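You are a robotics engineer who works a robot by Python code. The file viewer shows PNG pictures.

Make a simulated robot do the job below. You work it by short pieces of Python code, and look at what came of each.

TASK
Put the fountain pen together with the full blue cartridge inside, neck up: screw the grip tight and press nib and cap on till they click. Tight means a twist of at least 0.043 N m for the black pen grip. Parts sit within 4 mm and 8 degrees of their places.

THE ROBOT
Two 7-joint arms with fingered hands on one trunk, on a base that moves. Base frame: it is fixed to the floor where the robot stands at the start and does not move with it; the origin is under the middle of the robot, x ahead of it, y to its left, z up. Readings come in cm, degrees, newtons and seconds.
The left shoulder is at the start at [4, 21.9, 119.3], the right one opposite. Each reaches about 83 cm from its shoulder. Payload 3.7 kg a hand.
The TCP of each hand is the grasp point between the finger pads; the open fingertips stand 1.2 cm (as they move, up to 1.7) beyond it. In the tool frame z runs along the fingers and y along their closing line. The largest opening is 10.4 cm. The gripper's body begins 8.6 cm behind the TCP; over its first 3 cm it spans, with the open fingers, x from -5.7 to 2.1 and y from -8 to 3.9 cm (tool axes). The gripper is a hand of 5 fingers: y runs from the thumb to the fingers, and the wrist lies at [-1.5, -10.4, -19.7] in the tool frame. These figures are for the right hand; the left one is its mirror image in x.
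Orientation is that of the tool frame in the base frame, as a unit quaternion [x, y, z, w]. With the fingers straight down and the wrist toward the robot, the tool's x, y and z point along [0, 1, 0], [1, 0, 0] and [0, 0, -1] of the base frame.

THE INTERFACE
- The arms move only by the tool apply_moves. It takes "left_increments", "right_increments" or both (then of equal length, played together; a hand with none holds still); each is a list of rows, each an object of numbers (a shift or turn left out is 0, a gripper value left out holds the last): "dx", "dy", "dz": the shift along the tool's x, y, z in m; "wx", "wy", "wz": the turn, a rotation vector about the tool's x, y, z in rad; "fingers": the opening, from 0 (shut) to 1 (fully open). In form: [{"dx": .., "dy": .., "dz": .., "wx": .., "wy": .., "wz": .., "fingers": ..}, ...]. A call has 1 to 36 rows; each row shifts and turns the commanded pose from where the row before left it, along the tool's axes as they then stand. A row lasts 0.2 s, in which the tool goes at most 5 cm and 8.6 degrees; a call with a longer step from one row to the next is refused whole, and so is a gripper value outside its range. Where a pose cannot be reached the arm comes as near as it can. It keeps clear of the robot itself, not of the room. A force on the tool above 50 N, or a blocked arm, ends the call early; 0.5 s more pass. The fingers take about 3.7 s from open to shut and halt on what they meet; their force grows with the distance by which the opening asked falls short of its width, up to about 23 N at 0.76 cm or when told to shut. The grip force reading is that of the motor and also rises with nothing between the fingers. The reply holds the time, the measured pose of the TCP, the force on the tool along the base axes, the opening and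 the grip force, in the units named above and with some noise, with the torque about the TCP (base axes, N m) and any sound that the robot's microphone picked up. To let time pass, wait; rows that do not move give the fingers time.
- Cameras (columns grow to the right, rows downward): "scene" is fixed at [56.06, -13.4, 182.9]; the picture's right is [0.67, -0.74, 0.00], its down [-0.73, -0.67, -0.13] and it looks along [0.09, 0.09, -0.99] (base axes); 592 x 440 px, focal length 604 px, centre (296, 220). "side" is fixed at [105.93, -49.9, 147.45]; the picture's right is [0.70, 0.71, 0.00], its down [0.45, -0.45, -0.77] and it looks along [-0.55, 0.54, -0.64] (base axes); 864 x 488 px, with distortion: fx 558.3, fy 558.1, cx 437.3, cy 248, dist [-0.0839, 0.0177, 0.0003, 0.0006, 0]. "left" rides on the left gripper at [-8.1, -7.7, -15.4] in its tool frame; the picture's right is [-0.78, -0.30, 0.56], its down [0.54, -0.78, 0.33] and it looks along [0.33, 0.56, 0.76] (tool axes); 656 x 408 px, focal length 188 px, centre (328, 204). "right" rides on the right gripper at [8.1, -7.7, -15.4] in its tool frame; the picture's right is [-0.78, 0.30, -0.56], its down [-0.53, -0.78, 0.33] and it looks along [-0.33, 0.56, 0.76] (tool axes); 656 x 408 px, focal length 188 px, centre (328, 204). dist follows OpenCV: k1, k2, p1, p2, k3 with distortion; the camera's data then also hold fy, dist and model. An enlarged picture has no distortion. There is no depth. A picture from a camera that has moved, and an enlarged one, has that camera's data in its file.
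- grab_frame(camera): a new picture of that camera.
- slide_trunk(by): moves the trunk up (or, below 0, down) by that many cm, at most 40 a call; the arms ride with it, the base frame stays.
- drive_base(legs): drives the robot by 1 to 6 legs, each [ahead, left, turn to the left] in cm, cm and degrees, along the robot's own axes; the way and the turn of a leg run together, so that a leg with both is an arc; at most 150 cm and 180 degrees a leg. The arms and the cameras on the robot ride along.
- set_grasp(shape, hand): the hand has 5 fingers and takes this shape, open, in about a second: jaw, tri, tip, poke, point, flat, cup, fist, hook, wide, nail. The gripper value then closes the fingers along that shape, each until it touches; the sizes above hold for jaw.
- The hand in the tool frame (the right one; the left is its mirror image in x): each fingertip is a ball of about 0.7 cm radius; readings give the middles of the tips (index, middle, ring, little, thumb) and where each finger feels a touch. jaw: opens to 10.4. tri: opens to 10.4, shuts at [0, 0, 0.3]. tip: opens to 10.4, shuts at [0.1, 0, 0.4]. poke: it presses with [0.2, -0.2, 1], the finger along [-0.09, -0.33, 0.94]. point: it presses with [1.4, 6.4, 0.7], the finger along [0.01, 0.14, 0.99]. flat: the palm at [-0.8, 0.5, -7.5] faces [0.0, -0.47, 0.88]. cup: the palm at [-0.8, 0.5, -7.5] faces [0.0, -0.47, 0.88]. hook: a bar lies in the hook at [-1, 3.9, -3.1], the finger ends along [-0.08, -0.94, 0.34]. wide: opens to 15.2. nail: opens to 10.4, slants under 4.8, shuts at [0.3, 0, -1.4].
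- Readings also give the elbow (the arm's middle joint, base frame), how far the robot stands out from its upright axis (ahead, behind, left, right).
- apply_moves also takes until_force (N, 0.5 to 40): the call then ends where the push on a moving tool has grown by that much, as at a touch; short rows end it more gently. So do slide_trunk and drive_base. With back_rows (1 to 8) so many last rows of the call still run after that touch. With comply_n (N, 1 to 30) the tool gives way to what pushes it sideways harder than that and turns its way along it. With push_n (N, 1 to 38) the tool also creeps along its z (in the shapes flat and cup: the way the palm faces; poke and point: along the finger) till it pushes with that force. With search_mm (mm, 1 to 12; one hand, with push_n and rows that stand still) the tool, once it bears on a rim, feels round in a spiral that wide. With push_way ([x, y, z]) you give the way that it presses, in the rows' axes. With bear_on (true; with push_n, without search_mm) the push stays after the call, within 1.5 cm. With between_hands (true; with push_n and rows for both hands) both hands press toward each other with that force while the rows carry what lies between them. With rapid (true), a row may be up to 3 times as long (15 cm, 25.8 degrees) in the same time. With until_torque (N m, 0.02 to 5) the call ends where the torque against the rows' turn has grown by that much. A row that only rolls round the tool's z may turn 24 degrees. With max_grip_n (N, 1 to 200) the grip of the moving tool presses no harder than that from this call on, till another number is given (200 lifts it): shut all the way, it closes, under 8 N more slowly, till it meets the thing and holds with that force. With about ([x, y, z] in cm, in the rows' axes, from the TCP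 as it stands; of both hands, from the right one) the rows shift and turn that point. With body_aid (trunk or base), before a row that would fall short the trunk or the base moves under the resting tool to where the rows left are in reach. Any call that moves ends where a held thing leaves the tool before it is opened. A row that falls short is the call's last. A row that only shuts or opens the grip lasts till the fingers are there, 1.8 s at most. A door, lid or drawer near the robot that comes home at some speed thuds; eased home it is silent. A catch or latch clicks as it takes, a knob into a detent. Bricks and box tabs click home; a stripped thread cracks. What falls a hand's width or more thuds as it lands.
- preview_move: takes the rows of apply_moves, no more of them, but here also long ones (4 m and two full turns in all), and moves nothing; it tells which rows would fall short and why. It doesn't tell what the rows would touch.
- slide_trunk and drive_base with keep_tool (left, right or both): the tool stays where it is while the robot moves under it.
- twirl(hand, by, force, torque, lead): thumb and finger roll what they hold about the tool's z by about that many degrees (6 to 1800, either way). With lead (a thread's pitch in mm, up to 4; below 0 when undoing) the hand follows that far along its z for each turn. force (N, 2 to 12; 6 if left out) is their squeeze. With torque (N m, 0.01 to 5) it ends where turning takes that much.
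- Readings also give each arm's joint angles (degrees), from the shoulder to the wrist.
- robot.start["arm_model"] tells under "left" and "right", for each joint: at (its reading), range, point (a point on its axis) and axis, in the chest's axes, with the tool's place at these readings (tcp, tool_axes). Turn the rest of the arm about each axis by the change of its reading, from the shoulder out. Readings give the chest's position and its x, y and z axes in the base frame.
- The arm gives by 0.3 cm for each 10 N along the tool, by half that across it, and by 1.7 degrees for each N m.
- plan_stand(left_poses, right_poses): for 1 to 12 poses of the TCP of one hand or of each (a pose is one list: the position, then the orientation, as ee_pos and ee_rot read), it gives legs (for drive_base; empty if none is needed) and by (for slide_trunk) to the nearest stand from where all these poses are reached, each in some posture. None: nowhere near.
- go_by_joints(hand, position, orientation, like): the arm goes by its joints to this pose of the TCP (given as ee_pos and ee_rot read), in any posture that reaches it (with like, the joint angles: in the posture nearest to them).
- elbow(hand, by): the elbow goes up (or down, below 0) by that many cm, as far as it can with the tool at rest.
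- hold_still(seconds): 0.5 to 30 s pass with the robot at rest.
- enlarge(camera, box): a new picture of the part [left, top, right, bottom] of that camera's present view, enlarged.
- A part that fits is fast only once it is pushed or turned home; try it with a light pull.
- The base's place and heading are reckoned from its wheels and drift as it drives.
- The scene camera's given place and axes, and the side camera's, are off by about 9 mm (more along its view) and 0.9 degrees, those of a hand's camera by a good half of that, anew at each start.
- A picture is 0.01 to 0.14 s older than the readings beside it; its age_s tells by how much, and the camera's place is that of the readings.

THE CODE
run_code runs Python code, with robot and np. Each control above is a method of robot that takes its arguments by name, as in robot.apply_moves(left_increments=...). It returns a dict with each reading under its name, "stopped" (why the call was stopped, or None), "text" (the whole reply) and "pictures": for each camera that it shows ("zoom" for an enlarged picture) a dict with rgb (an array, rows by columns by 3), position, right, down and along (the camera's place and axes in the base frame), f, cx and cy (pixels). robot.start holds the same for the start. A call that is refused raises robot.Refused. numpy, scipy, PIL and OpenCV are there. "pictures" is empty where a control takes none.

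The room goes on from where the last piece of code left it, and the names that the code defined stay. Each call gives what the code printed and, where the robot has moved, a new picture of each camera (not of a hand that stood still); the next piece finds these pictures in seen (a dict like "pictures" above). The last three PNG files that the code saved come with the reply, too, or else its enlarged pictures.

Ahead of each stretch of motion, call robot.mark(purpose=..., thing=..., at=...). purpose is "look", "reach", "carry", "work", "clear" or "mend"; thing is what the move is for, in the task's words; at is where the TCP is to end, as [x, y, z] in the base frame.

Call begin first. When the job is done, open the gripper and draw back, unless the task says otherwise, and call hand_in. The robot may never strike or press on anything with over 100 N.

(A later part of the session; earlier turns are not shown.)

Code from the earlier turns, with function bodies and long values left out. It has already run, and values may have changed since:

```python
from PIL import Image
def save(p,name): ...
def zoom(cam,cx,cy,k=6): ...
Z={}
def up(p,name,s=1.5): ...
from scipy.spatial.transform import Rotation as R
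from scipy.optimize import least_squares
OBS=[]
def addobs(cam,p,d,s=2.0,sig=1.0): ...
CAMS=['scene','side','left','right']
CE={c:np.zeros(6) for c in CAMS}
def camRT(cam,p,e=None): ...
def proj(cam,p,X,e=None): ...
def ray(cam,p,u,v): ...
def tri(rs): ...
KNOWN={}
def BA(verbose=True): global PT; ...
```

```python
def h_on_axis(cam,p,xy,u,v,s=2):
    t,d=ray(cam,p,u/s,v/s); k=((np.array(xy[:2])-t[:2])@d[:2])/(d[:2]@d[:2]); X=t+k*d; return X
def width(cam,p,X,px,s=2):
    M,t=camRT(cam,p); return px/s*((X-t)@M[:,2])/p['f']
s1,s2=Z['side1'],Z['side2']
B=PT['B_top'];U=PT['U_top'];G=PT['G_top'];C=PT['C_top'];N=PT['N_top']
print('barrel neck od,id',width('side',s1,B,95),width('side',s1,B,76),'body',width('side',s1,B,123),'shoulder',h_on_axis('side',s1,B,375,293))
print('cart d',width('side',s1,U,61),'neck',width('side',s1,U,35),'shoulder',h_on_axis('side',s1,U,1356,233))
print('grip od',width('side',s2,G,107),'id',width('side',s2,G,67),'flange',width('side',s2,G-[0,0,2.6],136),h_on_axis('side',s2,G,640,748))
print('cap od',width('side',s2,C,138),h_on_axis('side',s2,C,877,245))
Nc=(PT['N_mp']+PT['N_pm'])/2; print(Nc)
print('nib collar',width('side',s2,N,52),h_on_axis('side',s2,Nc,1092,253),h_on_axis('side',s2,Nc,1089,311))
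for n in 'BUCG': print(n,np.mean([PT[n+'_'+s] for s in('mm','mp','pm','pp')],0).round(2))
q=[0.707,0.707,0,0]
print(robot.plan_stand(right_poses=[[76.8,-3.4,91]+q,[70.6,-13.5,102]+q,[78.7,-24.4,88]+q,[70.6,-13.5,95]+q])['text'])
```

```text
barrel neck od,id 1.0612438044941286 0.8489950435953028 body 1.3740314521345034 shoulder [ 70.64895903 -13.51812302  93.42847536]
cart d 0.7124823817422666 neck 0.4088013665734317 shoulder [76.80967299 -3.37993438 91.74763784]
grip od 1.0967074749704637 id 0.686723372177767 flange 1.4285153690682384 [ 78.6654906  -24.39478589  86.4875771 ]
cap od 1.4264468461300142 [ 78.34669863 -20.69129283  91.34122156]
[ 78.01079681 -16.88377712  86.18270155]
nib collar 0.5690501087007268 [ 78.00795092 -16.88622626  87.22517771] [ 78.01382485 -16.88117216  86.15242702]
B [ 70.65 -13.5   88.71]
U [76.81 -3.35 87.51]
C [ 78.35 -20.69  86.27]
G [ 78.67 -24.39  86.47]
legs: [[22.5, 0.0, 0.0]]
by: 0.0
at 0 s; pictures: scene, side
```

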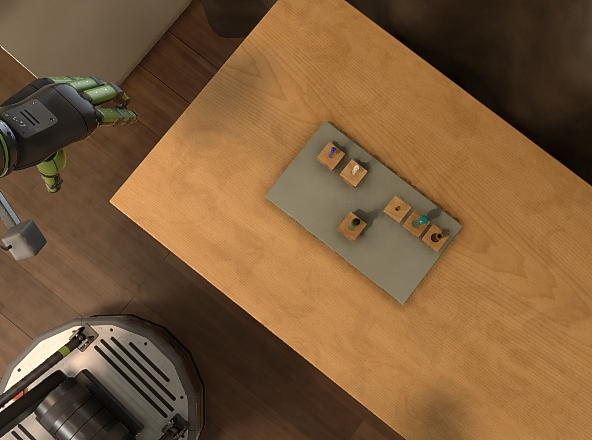

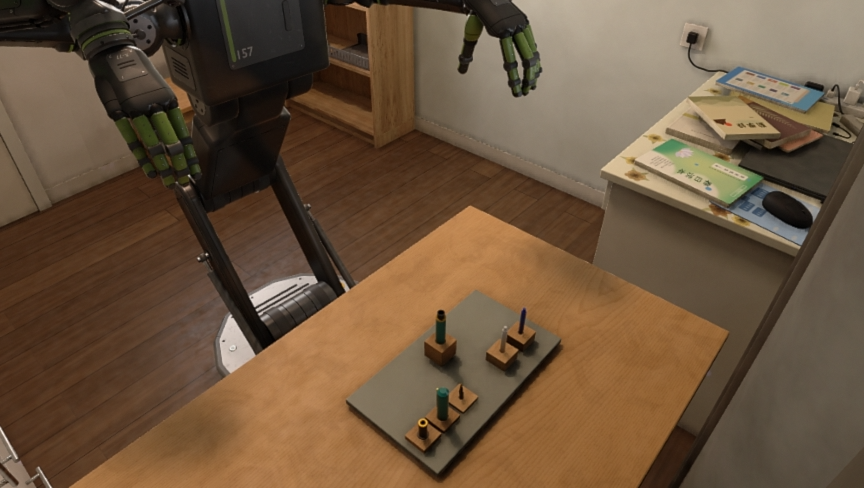

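```python
def onz(cam,p,u,v,z):
    t,d=ray(cam,p,u,v); return t+d*(z-t[2])/d[2]
P0=robot.start['pictures']
for uv in [(110,201),(404,438),(279,0),(345,0),(591,186)]: print('table',onz('scene',P0['scene'],*uv,84.8).round(1))
for uv in [(178,219),(187,223),(283,261),(290,263),(210,183)]: print('foot',onz('right',P0['right'],*uv,2).round(1))
for uv in [(203,400),(190,355),(150,322)]: print('base',onz('scene',P0['scene'],*uv,20).round(1),onz('scene',P0['scene'],*uv,5).round(1))
for uv in [(300,262),(262,400)]: print('cabinet',onz('right',P0['right'],*uv,0).round(1))
up(zoom('right',240,240,2),'a.png',1.5)
up(zoom('side',270,200,1.4),'b.png',1.3)
up(zoom('right',420,320,2),'c.png',1.5)
AM=robot.start['arm_model']
def fk(h,qd,allp=False):
    m=AM[h]; Rm=np.eye(3); t=np.zeros(3); pts=[]
    for i in range(7):
        a=np.array(m['axis'][i]);a=a/np.linalg.norm(a);p=np.array(m['point'][i])
        pts.append(Rm@p+t)
        Ri=R.from_rotvec(a*np.radians(qd[i]-m['at'][i])).as_matrix()
        t=t+Rm@(p-Ri@p); Rm=Rm@Ri
    T=Rm@np.array(m['tcp'])+t; A=Rm@np.array(m['tool_axes']).T
    return (T,A,pts) if allp else (T,A)
def ik(h,pos,Rt,q0,w=0.002):
    lo,hi=np.array(AM[h]['range']).T
    def r(q):
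        T,A=fk(h,q); return np.concatenate([T-pos,30*R.from_matrix(A@Rt.T).as_rotvec(),w*(q-q0),0.15*((q-(lo+hi)/2)/((hi-lo)/2))**4])
    s=least_squares(r,np.clip(q0,lo+1,hi-1),bounds=(lo,hi)); return s.x,np.linalg.norm(s.fun[:6]),np.min(np.minimum(s.x-lo,hi-s.x))
```

```text
table [47.2 17.8 84.8]
table [ 52.3 -41.8  84.8]
table [91.  21.7 84.8]
table [98.8 13.6 84.8]
table [103.1 -37.6  84.8]
foot [55.9  2.9  2. ]
foot [56.1 -1.7  2. ]
foot [ 60.8 -60.8   2. ]
foot [ 61.6 -65.9   2. ]
foot [83.   2.9  2. ]
base [ 21.2 -16.2  20. ] [ 17.9 -16.5   5. ]
base [27.  -5.7 20. ] [24.4 -5.   5. ]
base [25.9  8.  20. ] [23.1  9.9  5. ]
cabinet [ 65.8 -73.2   0. ]
cabinet [ -5.6 -82.1   0. ]
at 0 s; pictures: a.png, b.png, c.png
```

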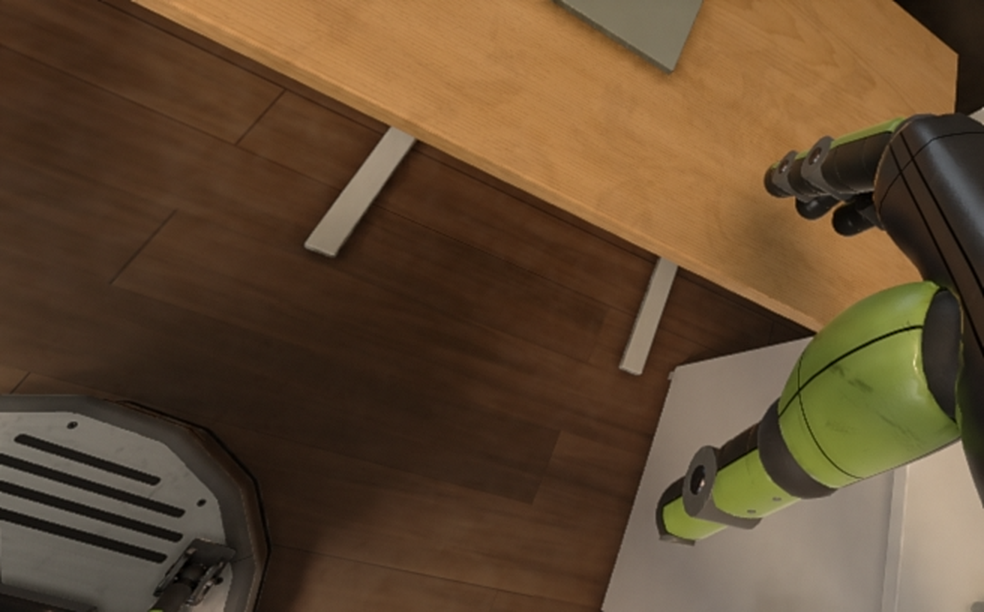

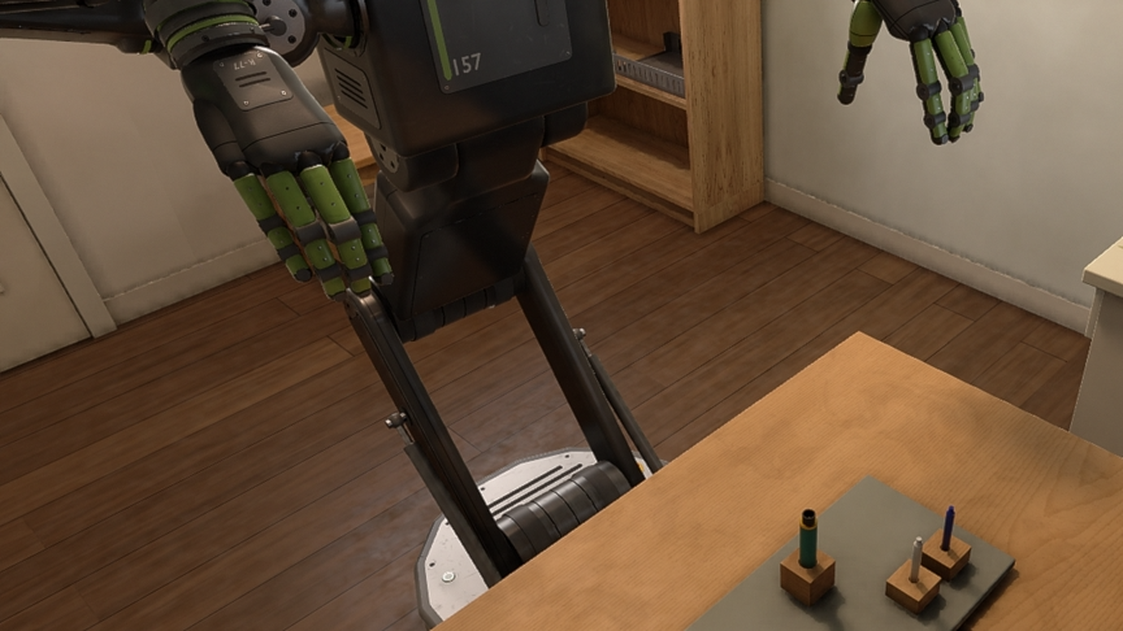

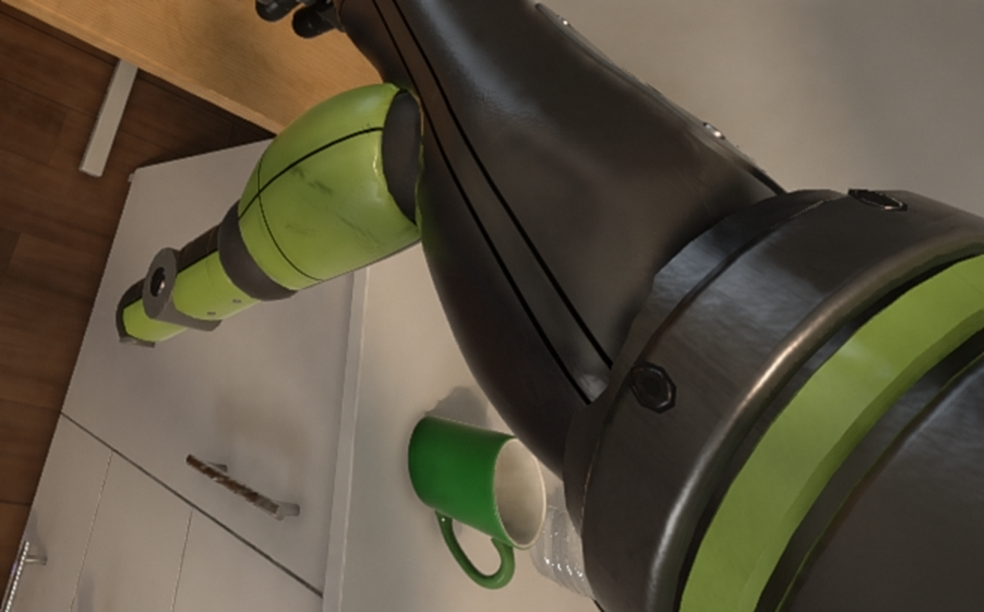

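```python
def Rdown(psi):
    c,s=np.cos(np.radians(psi)),np.sin(np.radians(psi))
    return np.array([[-s,c,0],[c,s,0],[0,0,-1.]]).T
def Rside(az,pitch):
    a,p=np.radians(az),np.radians(pitch)
    z=np.array([np.cos(a)*np.cos(p),np.sin(a)*np.cos(p),-np.sin(p)]); y=np.array([-np.sin(a),np.cos(a),0]); x=np.cross(y,z)
    return np.stack([x,y,z],1)
print(Rside(-60,30).T.round(2))
for st in [(24,-4,119.25),(24,-10,119.25)]:
    st=np.array(st);print(st)
    for psi in (5,25,45,60):
        out=[]
        for X in [(76.8,-3.4,91),(70.6,-13.5,102),(70.6,-13.5,96),(78.7,-24.4,88),(78,-16.9,87.4)]:
            q,e,m=ik('right',np.array(X)-st,Rdown(psi),np.array(AM['right']['at'])); out.append((round(e,1),int(m)))
        print(' R',psi,out,q.round())
    for az in(-30,-50,-70,-90):
      for pt in (20,35):
        q,e,m=ik('left',np.array([70.6,-13.5,91])-st,Rside(az,pt),np.array(AM['left']['at'])); print(' L',az,pt,round(e,1),int(m),q.round(),(fk('left',q,True)[2][3]+st).round())
```

```text
[[-0.25  0.43 -0.87]
 [ 0.87  0.5   0.  ]
 [ 0.43 -0.75 -0.5 ]]
[ 24.    -4.   119.25]
 R 5 [(np.float64(11.7), 0), (np.float64(0.0), 0), (np.float64(0.6), 0), (np.float64(0.8), 0), (np.float64(5.0), 0)] [ -66.  147.   38.  108. -134.   36.  -82.]
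 R 25 [(np.float64(10.1), 0), (np.float64(0.0), 3), (np.float64(0.0), 1), (np.float64(0.1), 0), (np.float64(3.8), 0)] [ -66.  147.   35.  104. -132.   21. -101.]
 R 45 [(np.float64(9.3), 0), (np.float64(0.0), 5), (np.float64(0.0), 3), (np.float64(2.6), 0), (np.float64(3.6), 0)] [ -66.  147.   33.   99.  -86.    8. -162.]
 R 60 [(np.float64(9.3), 0), (np.float64(1.8), 0), (np.float64(1.2), 0), (np.float64(2.2), 0), (np.float64(5.5), 0)] [ -66.  147.   33.  102.  -88.    6. -172.]
 L -30 20 0.0 17 [ 28.  -1. -75.  96. -47. -93. 155.] [43. 15. 92.]
 L -30 35 0.0 13 [  32.   -5.  -72.   97.  -34. -101.  141.] [45. 14. 93.]
 L -50 20 0.0 28 [ 23.  10. -68. 106. -40. -68. 144.] [41. 22. 91.]
 L -50 35 0.0 30 [ 31.   7. -69. 108. -24. -83. 131.] [45. 20. 93.]
 L -70 20 0.0 25 [  5.   3. -37. 108.  -7. -37.  90.] [32. 18. 88.]
 L -70 35 0.0 32 [ 26.  13. -57. 111.  -7. -61. 107.] [42. 24. 92.]
 L -90 20 0.0 37 [ 18.  15. -41. 102.  37. -32.  64.] [39. 25. 90.]
 L -90 35 0.0 37 [ 28.  17. -49. 106.  24. -48.  77.] [43. 26. 93.]
[ 24.   -10.   119.25]
 R 5 [(np.float64(16.2), 0), (np.float64(3.4), 0), (np.float64(5.1), 0), (np.float64(4.0), 0), (np.float64(8.7), 0)] [ -66.  147.   43.  111. -132.   38.  -82.]
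 R 25 [(np.float64(14.5), 0), (np.float64(1.1), 0), (np.float64(3.0), 0), (np.float64(2.9), 0), (np.float64(7.3), 0)] [ -66.  147.   40.  108. -132.   25. -100.]
 R 45 [(np.float64(13.6), 0), (np.float64(0.0), 0), (np.float64(1.7), 0), (np.float64(2.9), 0), (np.float64(6.9), 0)] [ -66.  147.   39.  104. -109.   12. -138.]
 R 60 [(np.float64(13.6), 0), (np.float64(0.0), 0), (np.float64(1.6), 0), (np.float64(5.6), 0), (np.float64(7.5), 0)] [ -66.  147.   38.  104.  -87.    9. -172.]
 L -30 20 0.0 19 [ 24.   8. -71. 106. -47. -89. 152.] [41. 15. 91.]
 L -30 35 0.0 15 [ 27.   4. -67. 108. -35. -99. 136.] [43. 13. 91.]
 L -50 20 0.0 30 [ 15.  17. -57. 114. -38. -60. 137.] [37. 19. 90.]
 L -50 35 0.0 27 [ 26.  16. -63. 116. -22. -80. 126.] [42. 19. 92.]
 L -70 20 0.0 30 [  1.   8. -29. 114.   7. -37.  78.] [30. 15. 88.]
 L -70 35 0.0 26 [ 19.  20. -47. 117.  -1. -58. 100.] [39. 22. 91.]
 L -90 20 0.0 38 [ 17.  25. -38. 105.  49. -30.  59.] [38. 24. 92.]
 L -90 35 0.0 33 [ 25.  26. -44. 111.  33. -46.  72.] [41. 25. 93.]
at 0 s; pictures: none, as the robot has not moved
```

```python
rng=np.random.default_rng(0)
st=np.array([24,-4,119.25])
lo,hi=np.array(AM['right']['range']).T
sols=[]
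for i in range(25):
    q,e,m=ik('right',np.array([70.6,-13.5,96])-st,Rdown(25),rng.uniform(lo,hi),w=0.0001)
    if e<.1: sols.append((int(m),tuple(q.round()),tuple((fk('right',q,True)[2][3]+st).round())))
for s in sorted(set(sols),reverse=True): print(s[0],np.array(s[1]),np.array(s[2]))
qn=np.array(sorted(sols,reverse=True)[0][1])
for st in [(24,0,119.25),(24,-5,119.25),(24,-5,123),(20,-5,119.25)]:
    st=np.array(st);print(st)
    for psi in (5,25,45,60):
        out=[]
        for X in [(76.8,-3.4,91),(70.6,-13.5,102),(70.6,-13.5,96),(78.7,-24.4,88),(78,-16.9,87.4)]:
            q,e,m=ik('right',np.array(X)-st,Rdown(psi),qn); out.append((float(round(e,1)),int(m)))
        print(' R',psi,out,q.round())
```

```text
25 [  90.   45.  -97.  118. -125.   61. -121.] [ 52. -47. 119.]
25 [  90.   45.  -98.  118. -125.   61. -121.] [ 52. -47. 119.]
25 [  89.   45.  -97.  118. -125.   61. -122.] [ 52. -47. 119.]
25 [ 79.  45. -84. 118.  53. -68.  53.] [ 51. -47. 115.]
25 [ 78.  45. -82. 118.  53. -69.  53.] [ 51. -47. 114.]
25 [ 77.  45. -82. 118.  53. -69.  53.] [ 51. -47. 114.]
25 [ 77.  45. -82. 118.  53. -69.  52.] [ 51. -47. 114.]
25 [ 77.  44. -82. 118.  53. -69.  52.] [ 51. -47. 114.]
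25 [ 76.  44. -81. 118.  53. -70.  52.] [ 51. -47. 114.]
2 [-63. 145.  49. 118.  57. -41.  76.] [ 52. -43. 130.]
2 [ -63.  145.   49.  118. -123.   40. -104.] [ 52. -43. 131.]
[ 24.     0.   119.25]
 R 5 [(0.0, 30), (0.0, 22), (0.0, 22), (0.0, 33), (0.0, 28)] [  80.   44.  -99.  101. -136.   57. -111.]
 R 25 [(0.0, 36), (0.0, 24), (0.0, 24), (0.0, 16), (0.0, 33)] [  83.   47. -103.   98. -122.   42. -138.]
 R 45 [(0.0, 19), (0.0, 10), (0.0, 12), (3.7, 0), (0.8, 0)] [  99.   42. -128.   93.  -90.   21. -172.]
 R 60 [(1.7, 0), (3.3, 0), (2.5, 0), (7.8, 0), (5.2, 0)] [ 110.   33. -147.   98.  -91.    5. -172.]
[ 24.    -5.   119.25]
 R 5 [(0.0, 31), (0.0, 24), (0.0, 25), (0.0, 30), (0.0, 26)] [  80.   37. -100.  100. -137.   61. -106.]
 R 25 [(0.0, 36), (0.0, 25), (0.0, 26), (0.0, 27), (0.0, 37)] [  82.   40. -102.   97. -126.   46. -131.]
 R 45 [(0.0, 24), (0.0, 19), (0.0, 22), (1.9, 0), (0.0, 3)] [  83.   41. -103.   91. -103.   36. -169.]
 R 60 [(0.8, 0), (1.3, 0), (0.8, 0), (6.3, 0), (3.9, 0)] [ 105.   31. -138.   95.  -90.   12. -172.]
[ 24  -5 123]
 R 5 [(0.0, 27), (0.0, 24), (0.0, 26), (0.0, 26), (0.0, 22)] [  76.   35. -101.   96. -142.   58. -104.]
 R 25 [(0.0, 31), (0.0, 25), (0.0, 27), (0.0, 29), (0.0, 33)] [  78.   39. -103.   94. -131.   42. -130.]
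 R 45 [(0.0, 25), (0.0, 21), (0.0, 24), (1.7, 0), (0.0, 3)] [  81.   39. -107.   88. -104.   31. -168.]
 R 60 [(0.7, 0), (1.0, 0), (0.4, 0), (5.8, 0), (3.6, 0)] [ 102.   28. -142.   91.  -90.    6. -172.]
[ 20.    -5.   119.25]
 R 5 [(0.0, 34), (0.0, 33), (0.0, 33), (0.0, 35), (0.0, 31)] [  81.   33. -100.   89. -133.   56. -112.]
 R 25 [(0.0, 40), (0.0, 35), (0.0, 35), (0.0, 18), (0.0, 32)] [  83.   36. -102.   87. -119.   42. -139.]
 R 45 [(0.0, 12), (0.0, 11), (0.0, 14), (3.5, 0), (1.1, 0)] [  93.   33. -118.   83.  -90.   27. -172.]
 R 60 [(2.8, 0), (3.0, 0), (2.4, 0), (7.9, 0), (5.7, 0)] [ 103.   28. -136.   89.  -90.   12. -172.]
at 0 s; pictures: none, as the robot has not moved
```

```python
for qn in (np.array([78,45,-82,118,53,-69,53.]),np.array([90,45,-97,118,-125,61,-121.])):
  for st in [(22,-5,119.25)]:
    st=np.array(st);print(st)
    for psi in (-40,-20,5,25,45,60,90):
        out=[]
        for X in [(76.8,-3.4,91),(70.6,-13.5,102),(70.6,-13.5,96),(78.7,-24.4,88),(78,-16.9,87.4),(78.3,-20.7,90)]:
            q,e,m=ik('right',np.array(X)-st,Rdown(psi),qn); out.append((float(round(e,1)),int(m)))
        print(' R',psi,out,q.round())
print('clip top',tri([ray('scene',Z['scene2'],714/2,428/2),ray('side',Z['side2'],814/2,207/2),ray('left',Z['left2'],720/2,175/2)]))
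print('blade corners',tri([ray('scene',Z['scene2'],427/2,235/2),ray('left',Z['left2'],461/2,499/2),ray('right',Z['right1'],805/2,537/2)]),tri([ray('scene',Z['scene2'],478/2,262/2),ray('left',Z['left2'],497/2,470/2),ray('right',Z['right1'],835/2,555/2)]))
im=Image.new('RGB',(1600,500))
for i,(k,c) in enumerate([('scene2',(450,240)),('side2',(1090,240)),('left2',(475,500)),('right1',(820,550))]):
    a=Image.fromarray(Z[k]['rgb']); im.paste(a.crop((c[0]//2-44,c[1]//2-55,c[0]//2+44,c[1]//2+55)).resize((400,500),Image.LANCZOS),(400*i,0))
im.save('a.png')
```

```text
[ 22.    -5.   119.25]
 R -40 [(0.0, 17), (0.0, 13), (0.0, 13), (0.0, 25), (0.0, 21), (0.0, 22)] [ 77.  28. -89.  90.  42. -93. 103.]
 R -20 [(0.0, 24), (0.0, 18), (0.0, 19), (0.0, 37), (0.0, 32), (0.0, 33)] [ 74.  34. -85.  95.  39. -82.  85.]
 R 5 [(0.0, 38), (0.0, 29), (0.0, 29), (0.0, 48), (0.0, 49), (0.0, 47)] [ 72.  41. -83.  97.  45. -65.  59.]
 R 25 [(0.0, 42), (0.0, 30), (0.0, 30), (0.0, 53), (0.0, 51), (0.0, 50)] [ 72.  44. -82.  94.  59. -53.  31.]
 R 45 [(0.0, 44), (0.0, 35), (0.0, 35), (0.0, 61), (0.0, 58), (0.0, 57)] [ 69.  43. -76.  86.  77. -52.  -4.]
 R 60 [(0.0, 43), (0.0, 40), (0.0, 41), (0.0, 55), (0.0, 58), (0.0, 55)] [ 65.  40. -67.  79.  87. -59. -30.]
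 R 90 [(0.0, 35), (0.0, 34), (0.0, 40), (0.0, 33), (0.0, 39), (0.0, 35)] [ 66.  29. -59.  59.  97. -80. -69.]
[ 22.    -5.   119.25]
 R -40 [(0.0, 22), (0.0, 19), (0.0, 20), (0.0, 32), (0.0, 29), (0.0, 29)] [  87.   27. -104.   90. -128.   86.  -70.]
 R -20 [(0.0, 29), (0.0, 25), (0.0, 26), (0.0, 28), (0.0, 28), (0.0, 30)] [  85.   34. -101.   95. -133.   75.  -88.]
 R 5 [(0.0, 33), (0.0, 29), (0.0, 29), (0.0, 33), (0.0, 29), (0.0, 33)] [  84.   41.  -99.   97. -131.   58. -114.]
 R 25 [(0.0, 38), (0.0, 30), (0.0, 30), (0.0, 23), (0.0, 37), (0.0, 29)] [  85.   44. -101.   94. -117.   44. -142.]
 R 45 [(0.0, 18), (0.0, 15), (0.0, 18), (2.7, 0), (0.2, 0), (1.5, 0)] [  98.   40. -121.   90.  -90.   27. -172.]
 R 60 [(1.8, 0), (2.1, 0), (1.6, 0), (7.1, 0), (4.8, 0), (6.2, 0)] [ 110.   33. -141.   96.  -90.   11. -172.]
 R 90 [(3.4, 0), (7.5, 0), (6.7, 0), (6.6, 0), (5.9, 0), (7.2, 0)] [  97.   23. -147.   54. -164.  -55. -113.]
clip top (array([ 77.51452221, -20.76249879,  91.24468317]), [0.009, 0.02, 0.014])
blade corners (array([ 77.68521352, -16.55051889,  87.8283377 ]), [0.063, 0.109, 0.053]) (array([ 77.86577462, -17.30046543,  87.77848984]), [0.032, 0.049, 0.022])
at 0 s; pictures: a.png
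```

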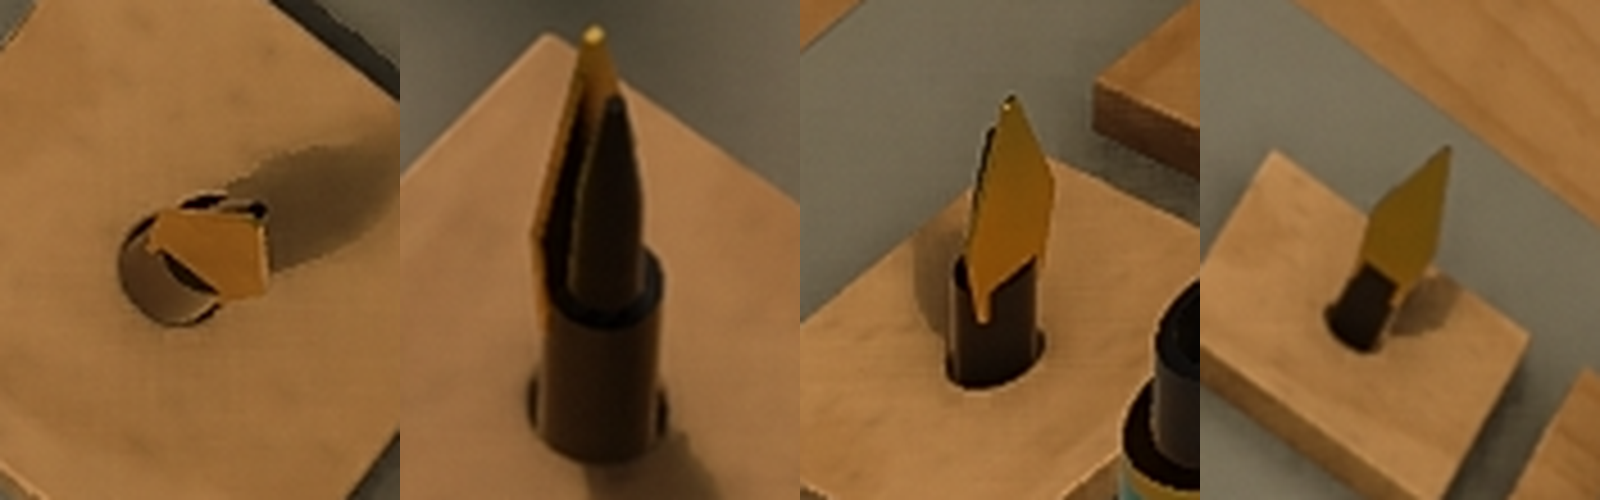

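```python
robot.mark(purpose='reach',thing='blue cartridge',at=[76.8,-3.4,98])
r=robot.drive_base(legs=[[22,-5,0]]); print(r['text'])
r=robot.set_grasp(shape='tip',hand='right'); print(r['text'])
```

```text
t: 2.3
left_ee_pos: [75.22, 9.53, 113.26]
left_ee_rot: [0.708, 0.706, -0.002, -0.001]
left_force: [0.4, -0.5, -1.6]
left_moment: [0.01, -0.01, 0.01]
left_opening: 10.37
left_finger_force: 0.1
left_shape: jaw
left_fingertips: [[-0.54, 5.77, 0.32], [1.1, 5.95, 0.46], [2.81, 6.03, -0.01], [4.35, 5.71, -1.85], [-0.01, -5.87, 0.18]]
left_joint angles: [83.2, 34.0, -53.8, 103.4, 56.8, -104.1, 53.6]
left_elbow: [53.5, 33.52, 117.43]
right_ee_pos: [60.67, -35.99, 111.47]
right_ee_rot: [0.709, 0.706, 0.0, -0.002]
right_force: [-0.3, 0.2, 0.7]
right_moment: [0.02, 0.03, -0.03]
right_opening: 10.37
right_finger_force: 0.0
right_shape: jaw
right_fingertips: [[0.59, 5.86, 0.22], [-1.1, 5.92, 0.39], [-2.75, 5.94, 0.0], [-4.29, 5.69, -1.94], [-0.01, -5.88, 0.22]]
right_joint angles: [-3.2, 105.0, 24.2, 131.9, -92.7, 69.9, -129.4]
right_elbow: [28.52, -57.41, 128.24]
trunk travel left (down, up): [-43.0, 4.2]
robot x, y, heading: [22.52, -5.01, -0.3]
stands out: [60.5, 32.2, 45.8, 60.0]
chest position: [22.53, -4.96, 119.26]
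chest axes: [[1.0, -0.0021, -0.0029], [0.0021, 1.0, 0.001], [0.0029, -0.001, 1.0]]
t: 3.2
left_ee_pos: [75.18, 9.61, 113.36]
left_ee_rot: [0.709, 0.706, 0.001, 0.001]
left_force: [0.1, 0.0, -0.6]
left_moment: [-0.03, 0.0, 0.01]
left_opening: 10.37
left_finger_force: 0.1
left_shape: jaw
left_fingertips: [[-0.54, 5.77, 0.32], [1.1, 5.95, 0.46], [2.81, 6.03, -0.01], [4.35, 5.71, -1.85], [-0.01, -5.87, 0.18]]
left_joint angles: [83.2, 34.0, -53.8, 103.4, 56.7, -104.1, 53.6]
left_elbow: [53.5, 33.52, 117.43]
right_ee_pos: [60.52, -36.06, 111.59]
right_ee_rot: [0.709, 0.706, 0.0, -0.001]
right_force: [-0.7, -0.5, 0.2]
right_moment: [-0.01, 0.0, 0.0]
right_opening: 9.78
right_finger_force: 0.0
right_shape: tip
right_fingertips: [[-0.01, 5.83, 0.23], [-0.91, -0.29, -4.16], [-2.56, -0.74, -4.95], [-3.7, -1.03, -5.48], [-0.01, -5.88, 0.22]]
right_joint angles: [-3.1, 104.9, 24.2, 132.0, -92.7, 70.0, -129.4]
right_elbow: [28.59, -57.39, 128.25]
trunk travel left (down, up): [-43.0, 4.2]
robot x, y, heading: [22.52, -5.01, -0.3]
stands out: [60.4, 32.3, 45.8, 60.0]
chest position: [22.56, -4.98, 119.22]
chest axes: [[1.0, -0.0022, -0.0016], [0.0022, 1.0, 0.0009], [0.0016, -0.0009, 1.0]]
at 3 s; pictures: scene, right, left, side
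```

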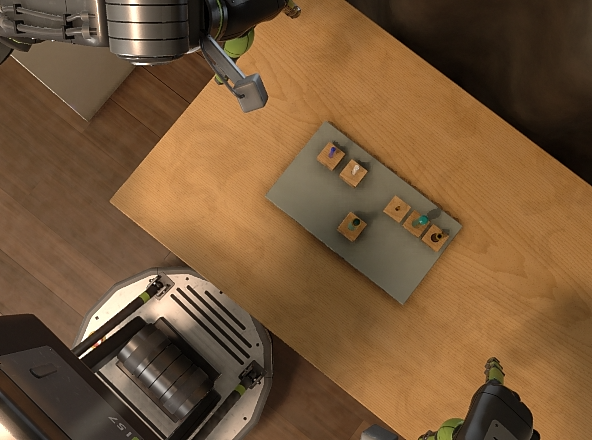

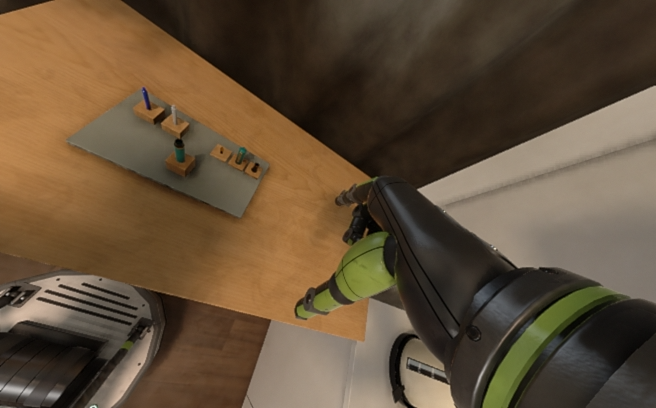

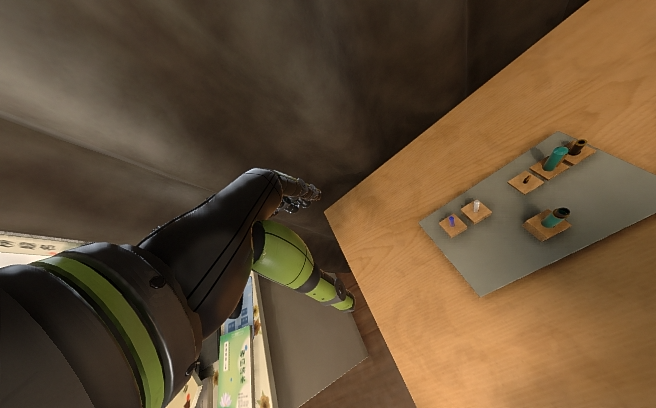

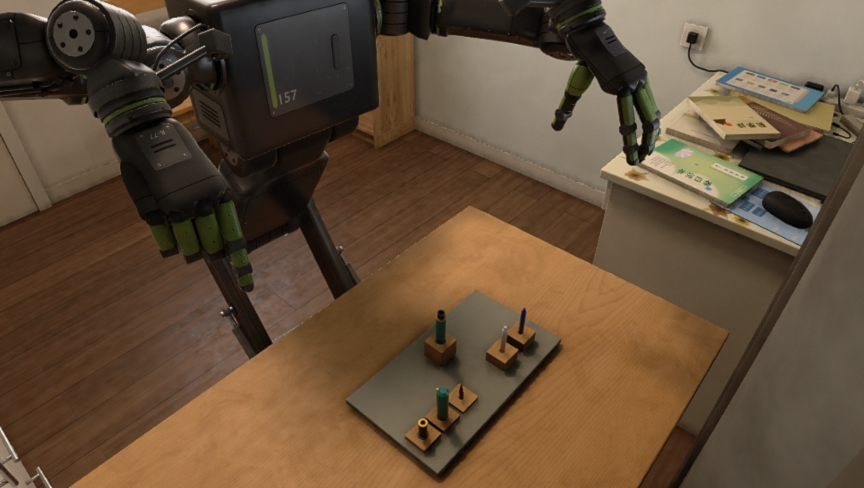

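```python
LAST=r
ST=np.array(r['chest position'])
q0=np.array(r['right_joint angles'])
tgt=np.array([76.0,-6,103])
q1,e,m=ik('right',tgt-ST,Rdown(30),np.array([78,45,-82,118,53,-69,53.]));print(q1.round(),e,m)
for s in np.linspace(0,1,11):
    T,A,pts=fk('right',q0+(q1-q0)*s,True); print(round(s,1),(T+ST).round(),A[:,2].round(2),(pts[3]+ST).round())
Z['h1']=zoom('side',200,225,3); up(Z['h1'],'a.png',1.5)
Z['right3']=zoom('right',200,135,4); up(Z['right3'],'b.png',2)
Z['left3']=zoom('left',518,190,3.8); up(Z['left3'],'c.png',2)
```

```text
[ 87.  26. -79.  96.  64. -71.  42.] 0.0006264537806336334 44.21308017217298
0.0 [ 60. -36. 112.] [ 0. -0. -1.] [ 29. -57. 128.]
0.1 [ 61. -29. 114.] [-0.    0.64 -0.77] [ 28. -58. 124.]
0.2 [ 64. -25. 121.] [ 0.07  0.98 -0.19] [ 28. -59. 119.]
0.3 [ 67. -26. 128.] [0.21 0.87 0.44] [ 30. -58. 115.]
0.4 [ 72. -30. 132.] [0.43 0.45 0.79] [ 33. -57. 112.]
0.5 [ 78. -32. 131.] [0.7  0.   0.71] [ 37. -55. 110.]
0.6 [ 84. -31. 126.] [ 0.93 -0.21  0.31] [ 41. -53. 109.]
0.7 [ 87. -25. 119.] [ 0.96 -0.17 -0.2 ] [ 46. -50. 110.]
0.8 [ 86. -17. 112.] [ 0.76 -0.02 -0.64] [ 50. -47. 111.]
0.9 [ 82. -10. 107.] [ 0.4   0.05 -0.92] [ 53. -43. 114.]
1.0 [ 76.  -6. 103.] [ 0.  0. -1.] [ 56. -39. 118.]
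at 6 s; pictures: a.png, b.png, c.png
```

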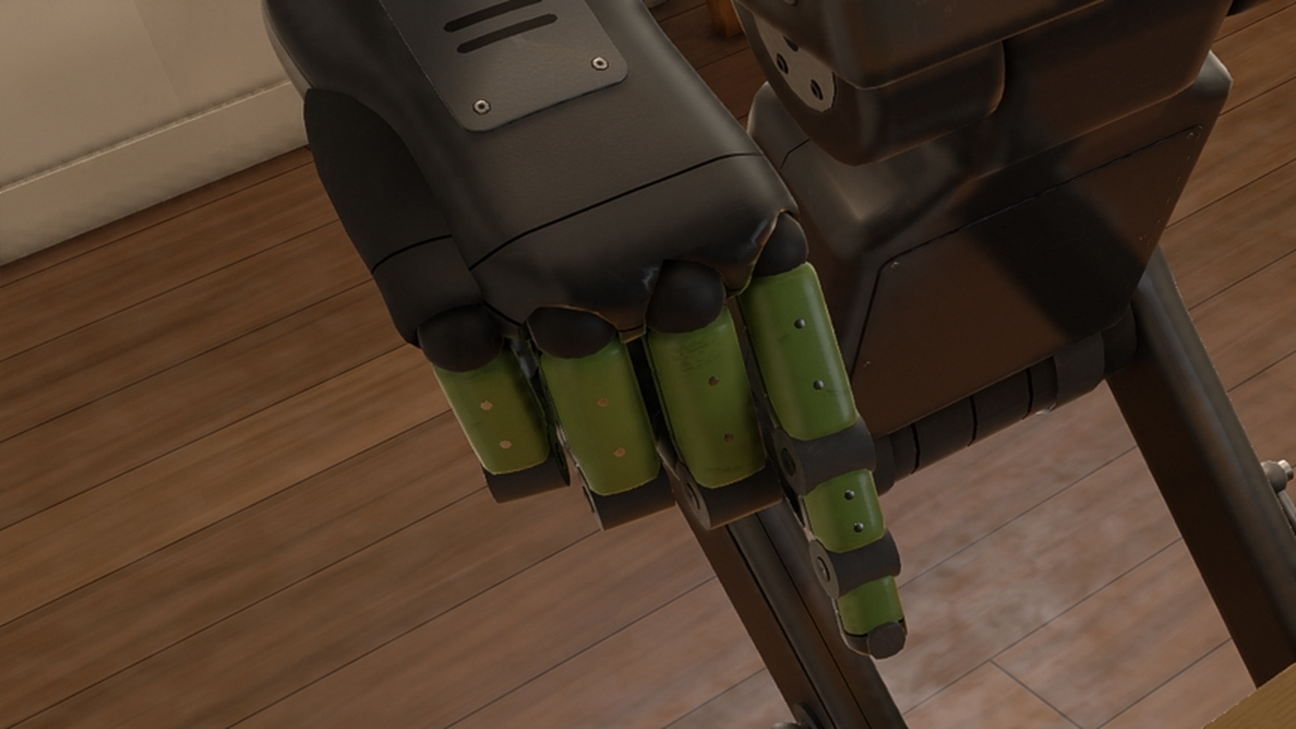

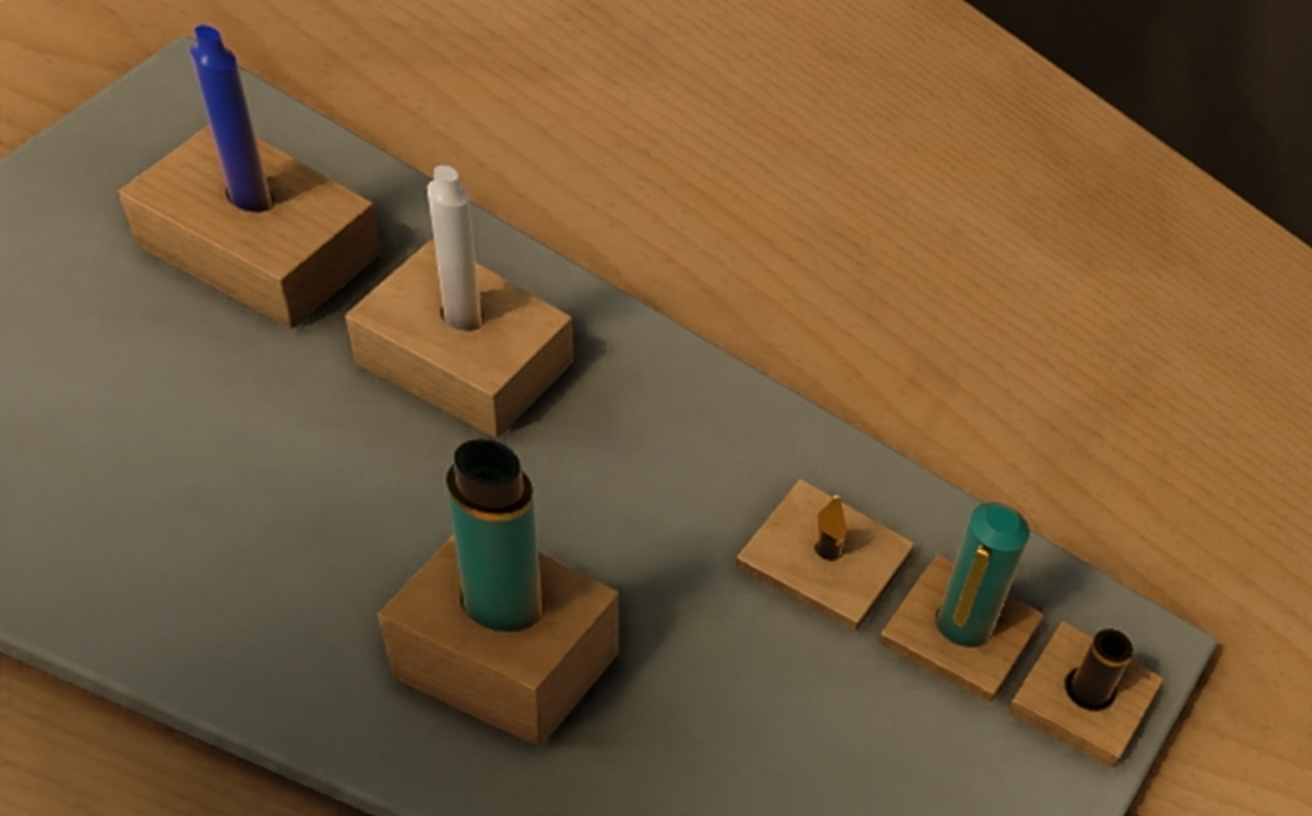

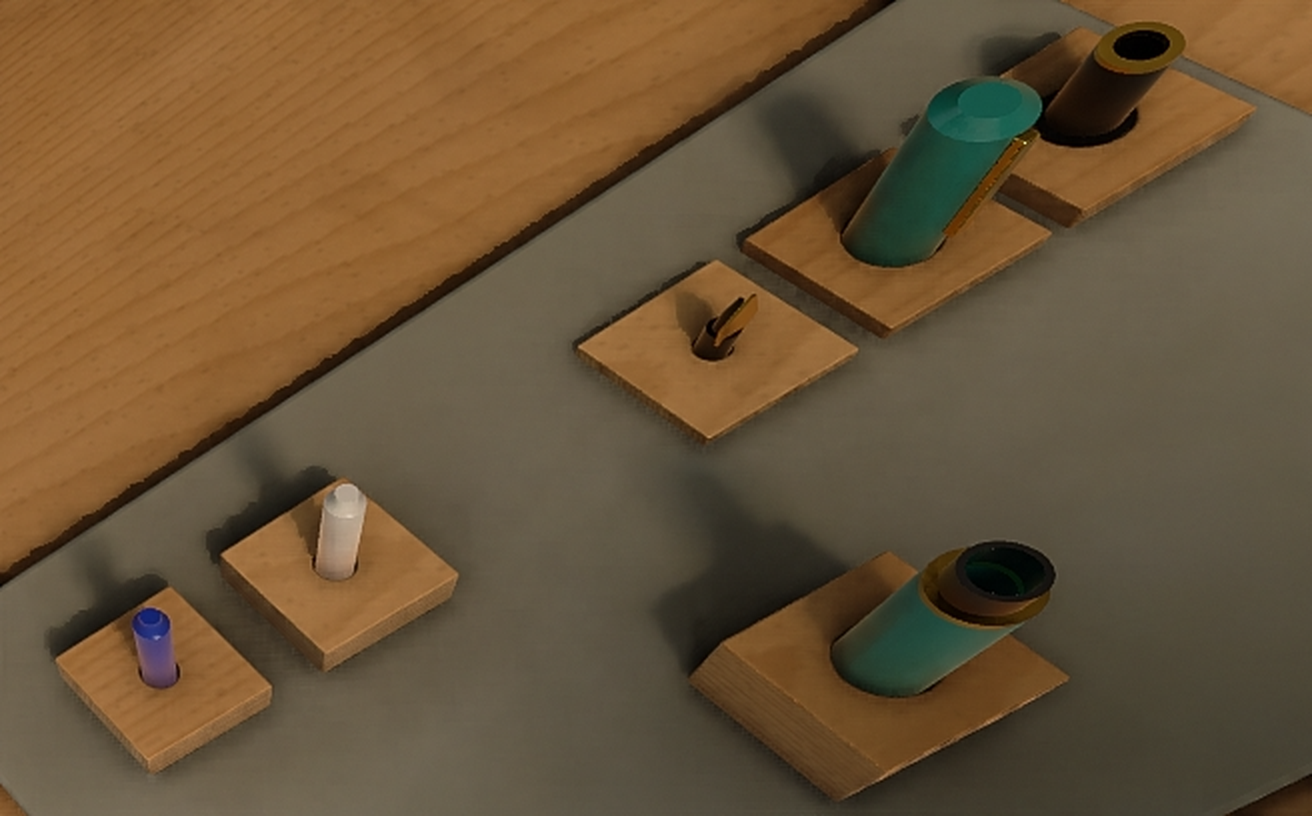

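```python
addobs('right',Z['right3'],dict(U_mp=(119,192),U_mm=(283,281),U_pm=(372,203),U_top=(207,34),W_mp=(346,317),W_mm=(495,395),W_pm=(571,317),W_top=(446,174),B_mp=(379,617),B_mm=(538,686),B_pm=(617,592),B_top=(487,461),Bb_mm=(540,743),N_pp=(801,480),N_pm=(912,544),N_mp=(738,557),N_top=(836,496),C_pp=(936,556),C_pm=(1042,616),C_mp=(882,632),C_top=(999,521),G_pp=(1062,623),G_pm=(1162,680),G_mp=(1015,702),G_top=(1112,646)))
addobs('left',Z['left3'],dict(U_pp=(56,660),U_pm=(168,587),U_mm=(271,686),U_mp=(148,757),U_top=(150,617),W_pp=(220,555),W_mm=(458,574),W_mp=(326,655),W_top=(347,494),B_pp=(723,642),B_pm=(889,551),B_mm=(1069,678),B_mp=(886,779),B_top=(1005,572),Bb_pp=(689,681),N_pp=(578,348),N_pm=(715,260),N_mp=(707,439),N_top=(755,295),C_pp=(747,240),C_mp=(891,329),C_mm=(1052,233),C_top=(990,99),G_mp=(1084,212),G_mm=(1257,108),G_top=(1141,44)))
def pose(h,r=None):
    r=LAST if r is None else r
    return np.array(r[h+'_ee_pos'],float),R.from_quat(r[h+'_ee_rot']).as_matrix()
def rows_to(p0,R0,p1,R1,step=3.0,ang=7.5,n=None,fingers=None):
    rv=R.from_matrix(R0.T@R1).as_rotvec()
    if n is None: n=int(max(1,np.ceil(np.linalg.norm(np.array(p1)-p0)/step),np.ceil(np.degrees(np.linalg.norm(rv))/ang)))
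    out=[];Rc=R0
    for i in range(n):
        d=Rc.T@(np.array(p1)-p0)/n/100
        row=dict(dx=float(d[0]),dy=float(d[1]),dz=float(d[2]),wx=float(rv[0]/n),wy=float(rv[1]/n),wz=float(rv[2]/n))
        if fingers is not None: row['fingers']=float(fingers)
        out.append(row); Rc=Rc@R.from_rotvec(rv/n).as_matrix()
    return out
p,Rr=pose('right')
rows=rows_to(p,Rr,[76.8,-3.4,98],Rdown(15))+rows_to(np.array([76.8,-3.4,98]),Rdown(15),[76.8,-3.4,91],Rdown(15))
print(robot.preview_move(right_increments=rows)['text'])
q1,e,m=ik('right',np.array([76.8,-3.4,99])-ST,Rdown(15),np.array([90,45,-97,118,-125,61,-121.]));print(q1.round(),e,m)
for s in np.linspace(0,1,11):
    T,A,pts=fk('right',q0+(q1-q0)*s,True); print(round(s,1),(T+ST).round(),A[:,2].round(2),(pts[3]+ST).round())
for c,k in(('right','right3'),('left','left3')):
    print(c,np.array([proj(c,Z[k],PT[o[2]])-o[3:5] for o in OBS if o[1] is Z[k]]).mean(0), Z[k]['f'])
```

```text
right hand would fall short: row 10, 11, 12, 13, 14, 15, 16 (row 10: joint 1, 2 at its end (1 is at the shoulder); short by 2.5 cm and 1.0 degrees; another posture of the arm reaches the last pose; with body_aid the robot looks for a place from which the rows are in reach)
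right fingertips at the last pose, as now bent (base frame): [[82.2, -1.7, 90.9], [76.5, -4.2, 95.8], [76.6, -5.8, 96.6], [76.8, -7.0, 97.3], [70.8, -4.8, 90.9]]
[  94.   19.  -96.   93. -120.   67. -113.] 0.000526027750735449 41.550067976002
0.0 [ 60. -36. 112.] [ 0. -0. -1.] [ 29. -57. 128.]
0.1 [ 62. -38. 110.] [ 0.02  0.16 -0.99] [ 28. -58. 123.]
0.2 [ 64. -38. 108.] [ 0.03  0.3  -0.95] [ 29. -58. 119.]
0.3 [ 66. -37. 105.] [ 0.02  0.42 -0.91] [ 31. -58. 114.]
0.4 [ 69. -33. 103.] [-0.02  0.51 -0.86] [ 35. -56. 111.]
0.5 [ 71. -27. 101.] [-0.08  0.55 -0.83] [ 39. -54. 109.]
0.6 [ 73. -21. 100.] [-0.13  0.54 -0.83] [ 44. -51. 109.]
0.7 [ 74. -15.  99.] [-0.17  0.47 -0.87] [ 48. -48. 110.]
0.8 [ 74. -10.  99.] [-0.18  0.35 -0.92] [ 52. -44. 113.]
0.9 [75. -6. 99.] [-0.12  0.19 -0.97] [ 55. -40. 117.]
1.0 [77. -3. 99.] [ 0.  0. -1.] [ 57. -35. 121.]
right [-1.97689994 -3.53384152] 750.2
left [-13.2539335   -7.65264452] 712.5
at 8 s; pictures: scene, side
```

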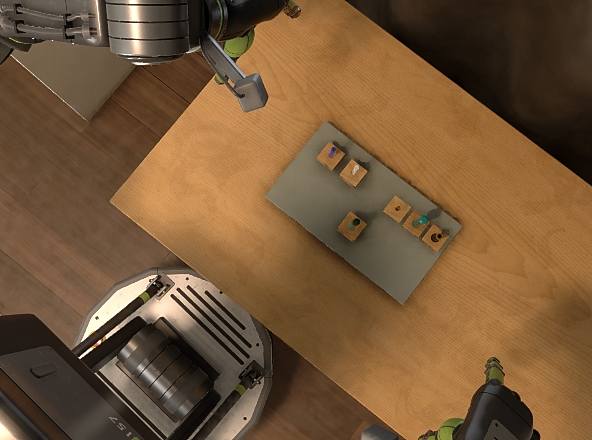

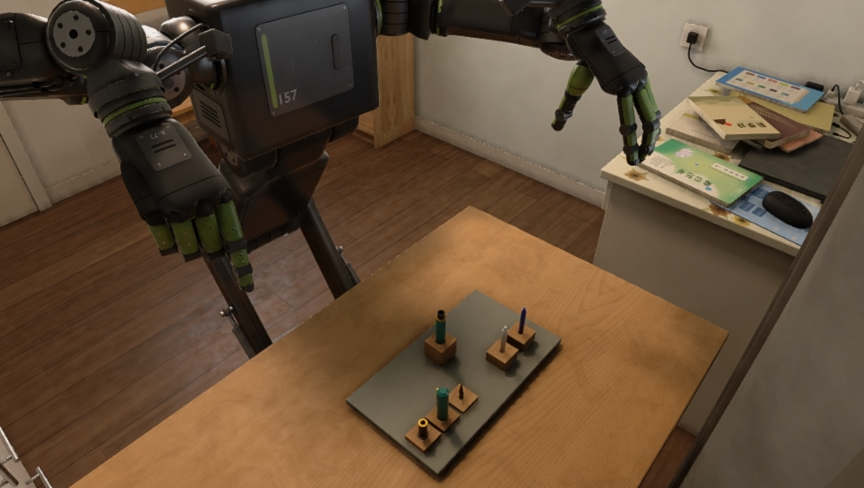

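```python
PRE=[Z[k] for k in('left1','left2','right1','right2')]
ODO=np.zeros(3)
def camRT(cam,p,e=None,odo=None,dl=None):
    e=CE[cam] if e is None else e; odo=ODO if odo is None else odo
    dl=p.get('dl',np.zeros(6)) if dl is None else dl
    M=np.stack([p['right'],p['down'],p['along']],1); t=np.array(p['position'],float)
    e=e+dl
    t=t+M@e[:3]; M=M@R.from_rotvec(e[3:]).as_matrix()
    if cam in('scene','side') or any(p is q for q in PRE):
        c,s=np.cos(odo[2]),np.sin(odo[2]); Q=np.array([[c,-s,0],[s,c,0],[0,0,1]]); o=np.array([22.5,-5,0])
        t=Q@(t-o)+o+[odo[0],odo[1],0]; M=Q@M
    return M,t
def proj(cam,p,X,e=None,odo=None,dl=None):
    M,t=camRT(cam,p,e,odo,dl); q=(np.asarray(X,float)-t)@M
    return np.stack([p['cx']+p['f']*q[...,0]/q[...,2],p['cy']+p['f']*q[...,1]/q[...,2]],-1)
def BA(verbose=False):
    global PT,ODO
    names=sorted({o[2] for o in OBS if o[2] in KNOWN or sum(1 for q in OBS if q[2]==o[2])>1})
    X0=[KNOWN[n][0] if n in KNOWN else tri([ray(c,p,u,v) for c,p,m,u,v,s in OBS if m==n])[0] for n in names]
    ix={n:i for i,n in enumerate(names)}
    ob=[o for o in OBS if o[2] in ix]
    pics=[]
    for o in ob:
        if not any(o[1] is q[1] for q in pics): pics.append((o[0],o[1]))
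    hp=[p for c,p in pics if c in('left','right')]
    grp=[(c,p,np.array([ix[o[2]] for o in ob if o[1] is p]),np.array([o[3:6] for o in ob if o[1] is p]),next((i for i,q in enumerate(hp) if q is p),None)) for c,p in pics]
    k0=27+6*len(hp)
    def res(x):
        E={c:x[6*i:6*i+6] for i,c in enumerate(CAMS)}; odo=x[24:27]; D=x[27:k0].reshape(-1,6); P=x[k0:].reshape(-1,3); r=[]
        for c,p,ii,uv,j in grp: r.append(((proj(c,p,P[ii],E[c],odo,np.zeros(6) if j is None else D[j])-uv[:,:2])/uv[:,2:]).ravel())
        for c in CAMS:
            k=1 if c in('scene','side') else .55
            r.append(E[c]/(k*np.array([.5,.5,.8,.009,.009,.009])))
        r.append(odo/[.5,.5,.008]); r.append((D/[.06,.06,.06,.002,.002,.002]).ravel())
        for b in 'BWUNCG':
            zs=[P[ix[b+'_'+s],2] for s in('mm','mp','pm','pp') if b+'_'+s in ix]
            r.append((np.array(zs)-np.mean(zs))/.01)
        r.append(np.array([P[ix['U_pp'],2]-P[ix['W_pp'],2]])/.01)
        for n in KNOWN:
            if n in ix: r.append((P[ix[n]]-KNOWN[n][0])/KNOWN[n][1])
        return np.concatenate(r)
    x0=np.concatenate([CE[c] for c in CAMS]+[ODO]+[p.get('dl',np.zeros(6)) for p in hp]+X0)
    s=least_squares(res,x0,loss='soft_l1',f_scale=2,x_scale='jac',max_nfev=30)
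    for i,c in enumerate(CAMS): CE[c]=s.x[6*i:6*i+6]
    ODO=s.x[24:27]
    for i,p in enumerate(hp): p['dl']=s.x[27+6*i:33+6*i]
    PT={n:s.x[k0:].reshape(-1,3)[i] for n,i in ix.items()}
    cov=np.linalg.inv(s.jac.T@s.jac); sd=np.sqrt(np.diag(cov))[k0:].reshape(-1,3)
    print('rms',np.sqrt(np.mean(s.fun**2)),'odo',ODO[:2].round(2),np.degrees(ODO[2]).round(2))
    for c in CAMS: print(c,CE[c][:3].round(2),np.degrees(CE[c][3:]).round(2))
    for n in names:
        if verbose or 'top' in n: print(n,PT[n].round(2),sd[ix[n]].round(2))
    for o in ob:
        e=proj(o[0],o[1],PT[o[2]])-o[3:5]
        if np.linalg.norm(e)>2.5*o[5]: print('big',o[0],o[2],e.round(1))
OBS=[o[:5]+(0.6,) for o in OBS]
BA()
p,Rr=pose('left'); U=PT['U_top'];B=PT['B_top']
RL=Rdown(-15)
W=[(p,Rr),(U+[0,0,2.5],RL),(U-[0,0,1],RL),(U+[0,0,9],RL),(B+[0,0,7],RL),(B+[0,0,2],RL),(B+[-1,5,3],Rside(-85,50)),(B+[-.7,4,-1.5],Rside(-80,22)),(B-[0,0,2.8],Rside(-80,22))]
rows=sum([rows_to(*W[i],*W[i+1],step=8,ang=15) for i in range(len(W)-1)],[])
print(len(rows),robot.preview_move(left_increments=rows)['text'])
```

```text
rms 0.8549018539426751 odo [-0.27  0.05] -0.15
scene [-0.3   0.03  1.03] [-0.4   0.87 -0.94]
side [ 0.27  0.36 -0.67] [ 0.17  0.27 -0.49]
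left [ 0.2   0.22 -0.38] [ 0.54  0.46 -0.01]
right [ 0.15 -0.29 -0.16] [-0.29 -0.43  0.07]
B_top [ 70.27 -13.64  94.45] [0.25 0.22 0.36]
C_top [ 77.92 -20.84  91.8 ] [0.26 0.23 0.38]
G_top [ 78.24 -24.53  89.26] [0.26 0.24 0.39]
N_top [ 77.46 -17.06  89.24] [0.26 0.23 0.39]
U_top [76.44 -3.56 92.55] [0.26 0.24 0.38]
W_top [76.83 -8.05 92.55] [0.26 0.23 0.37]
big scene N_top [-1.2  2.3]
big left C_pp [ 0.1 -1.8]
big right B_mm [-0.6 -1.5]
big right C_top [ 3.1 -0.2]
big right B_mp [-0.4 -1.6]
big right B_mm [-1.3  1.5]
big right Bb_mm [1.5 0.4]
big left U_mp [-0.4  1.9]
big left B_mp [ 0.2 -2.9]
15 every row is in reach
left fingertips at the last pose, as now bent (base frame): [[75.8, -13.0, 92.1], [75.8, -12.5, 90.5], [75.7, -11.5, 89.1], [75.0, -9.2, 88.4], [64.2, -14.8, 91.7]]
at 10 s; pictures: scene, side
```

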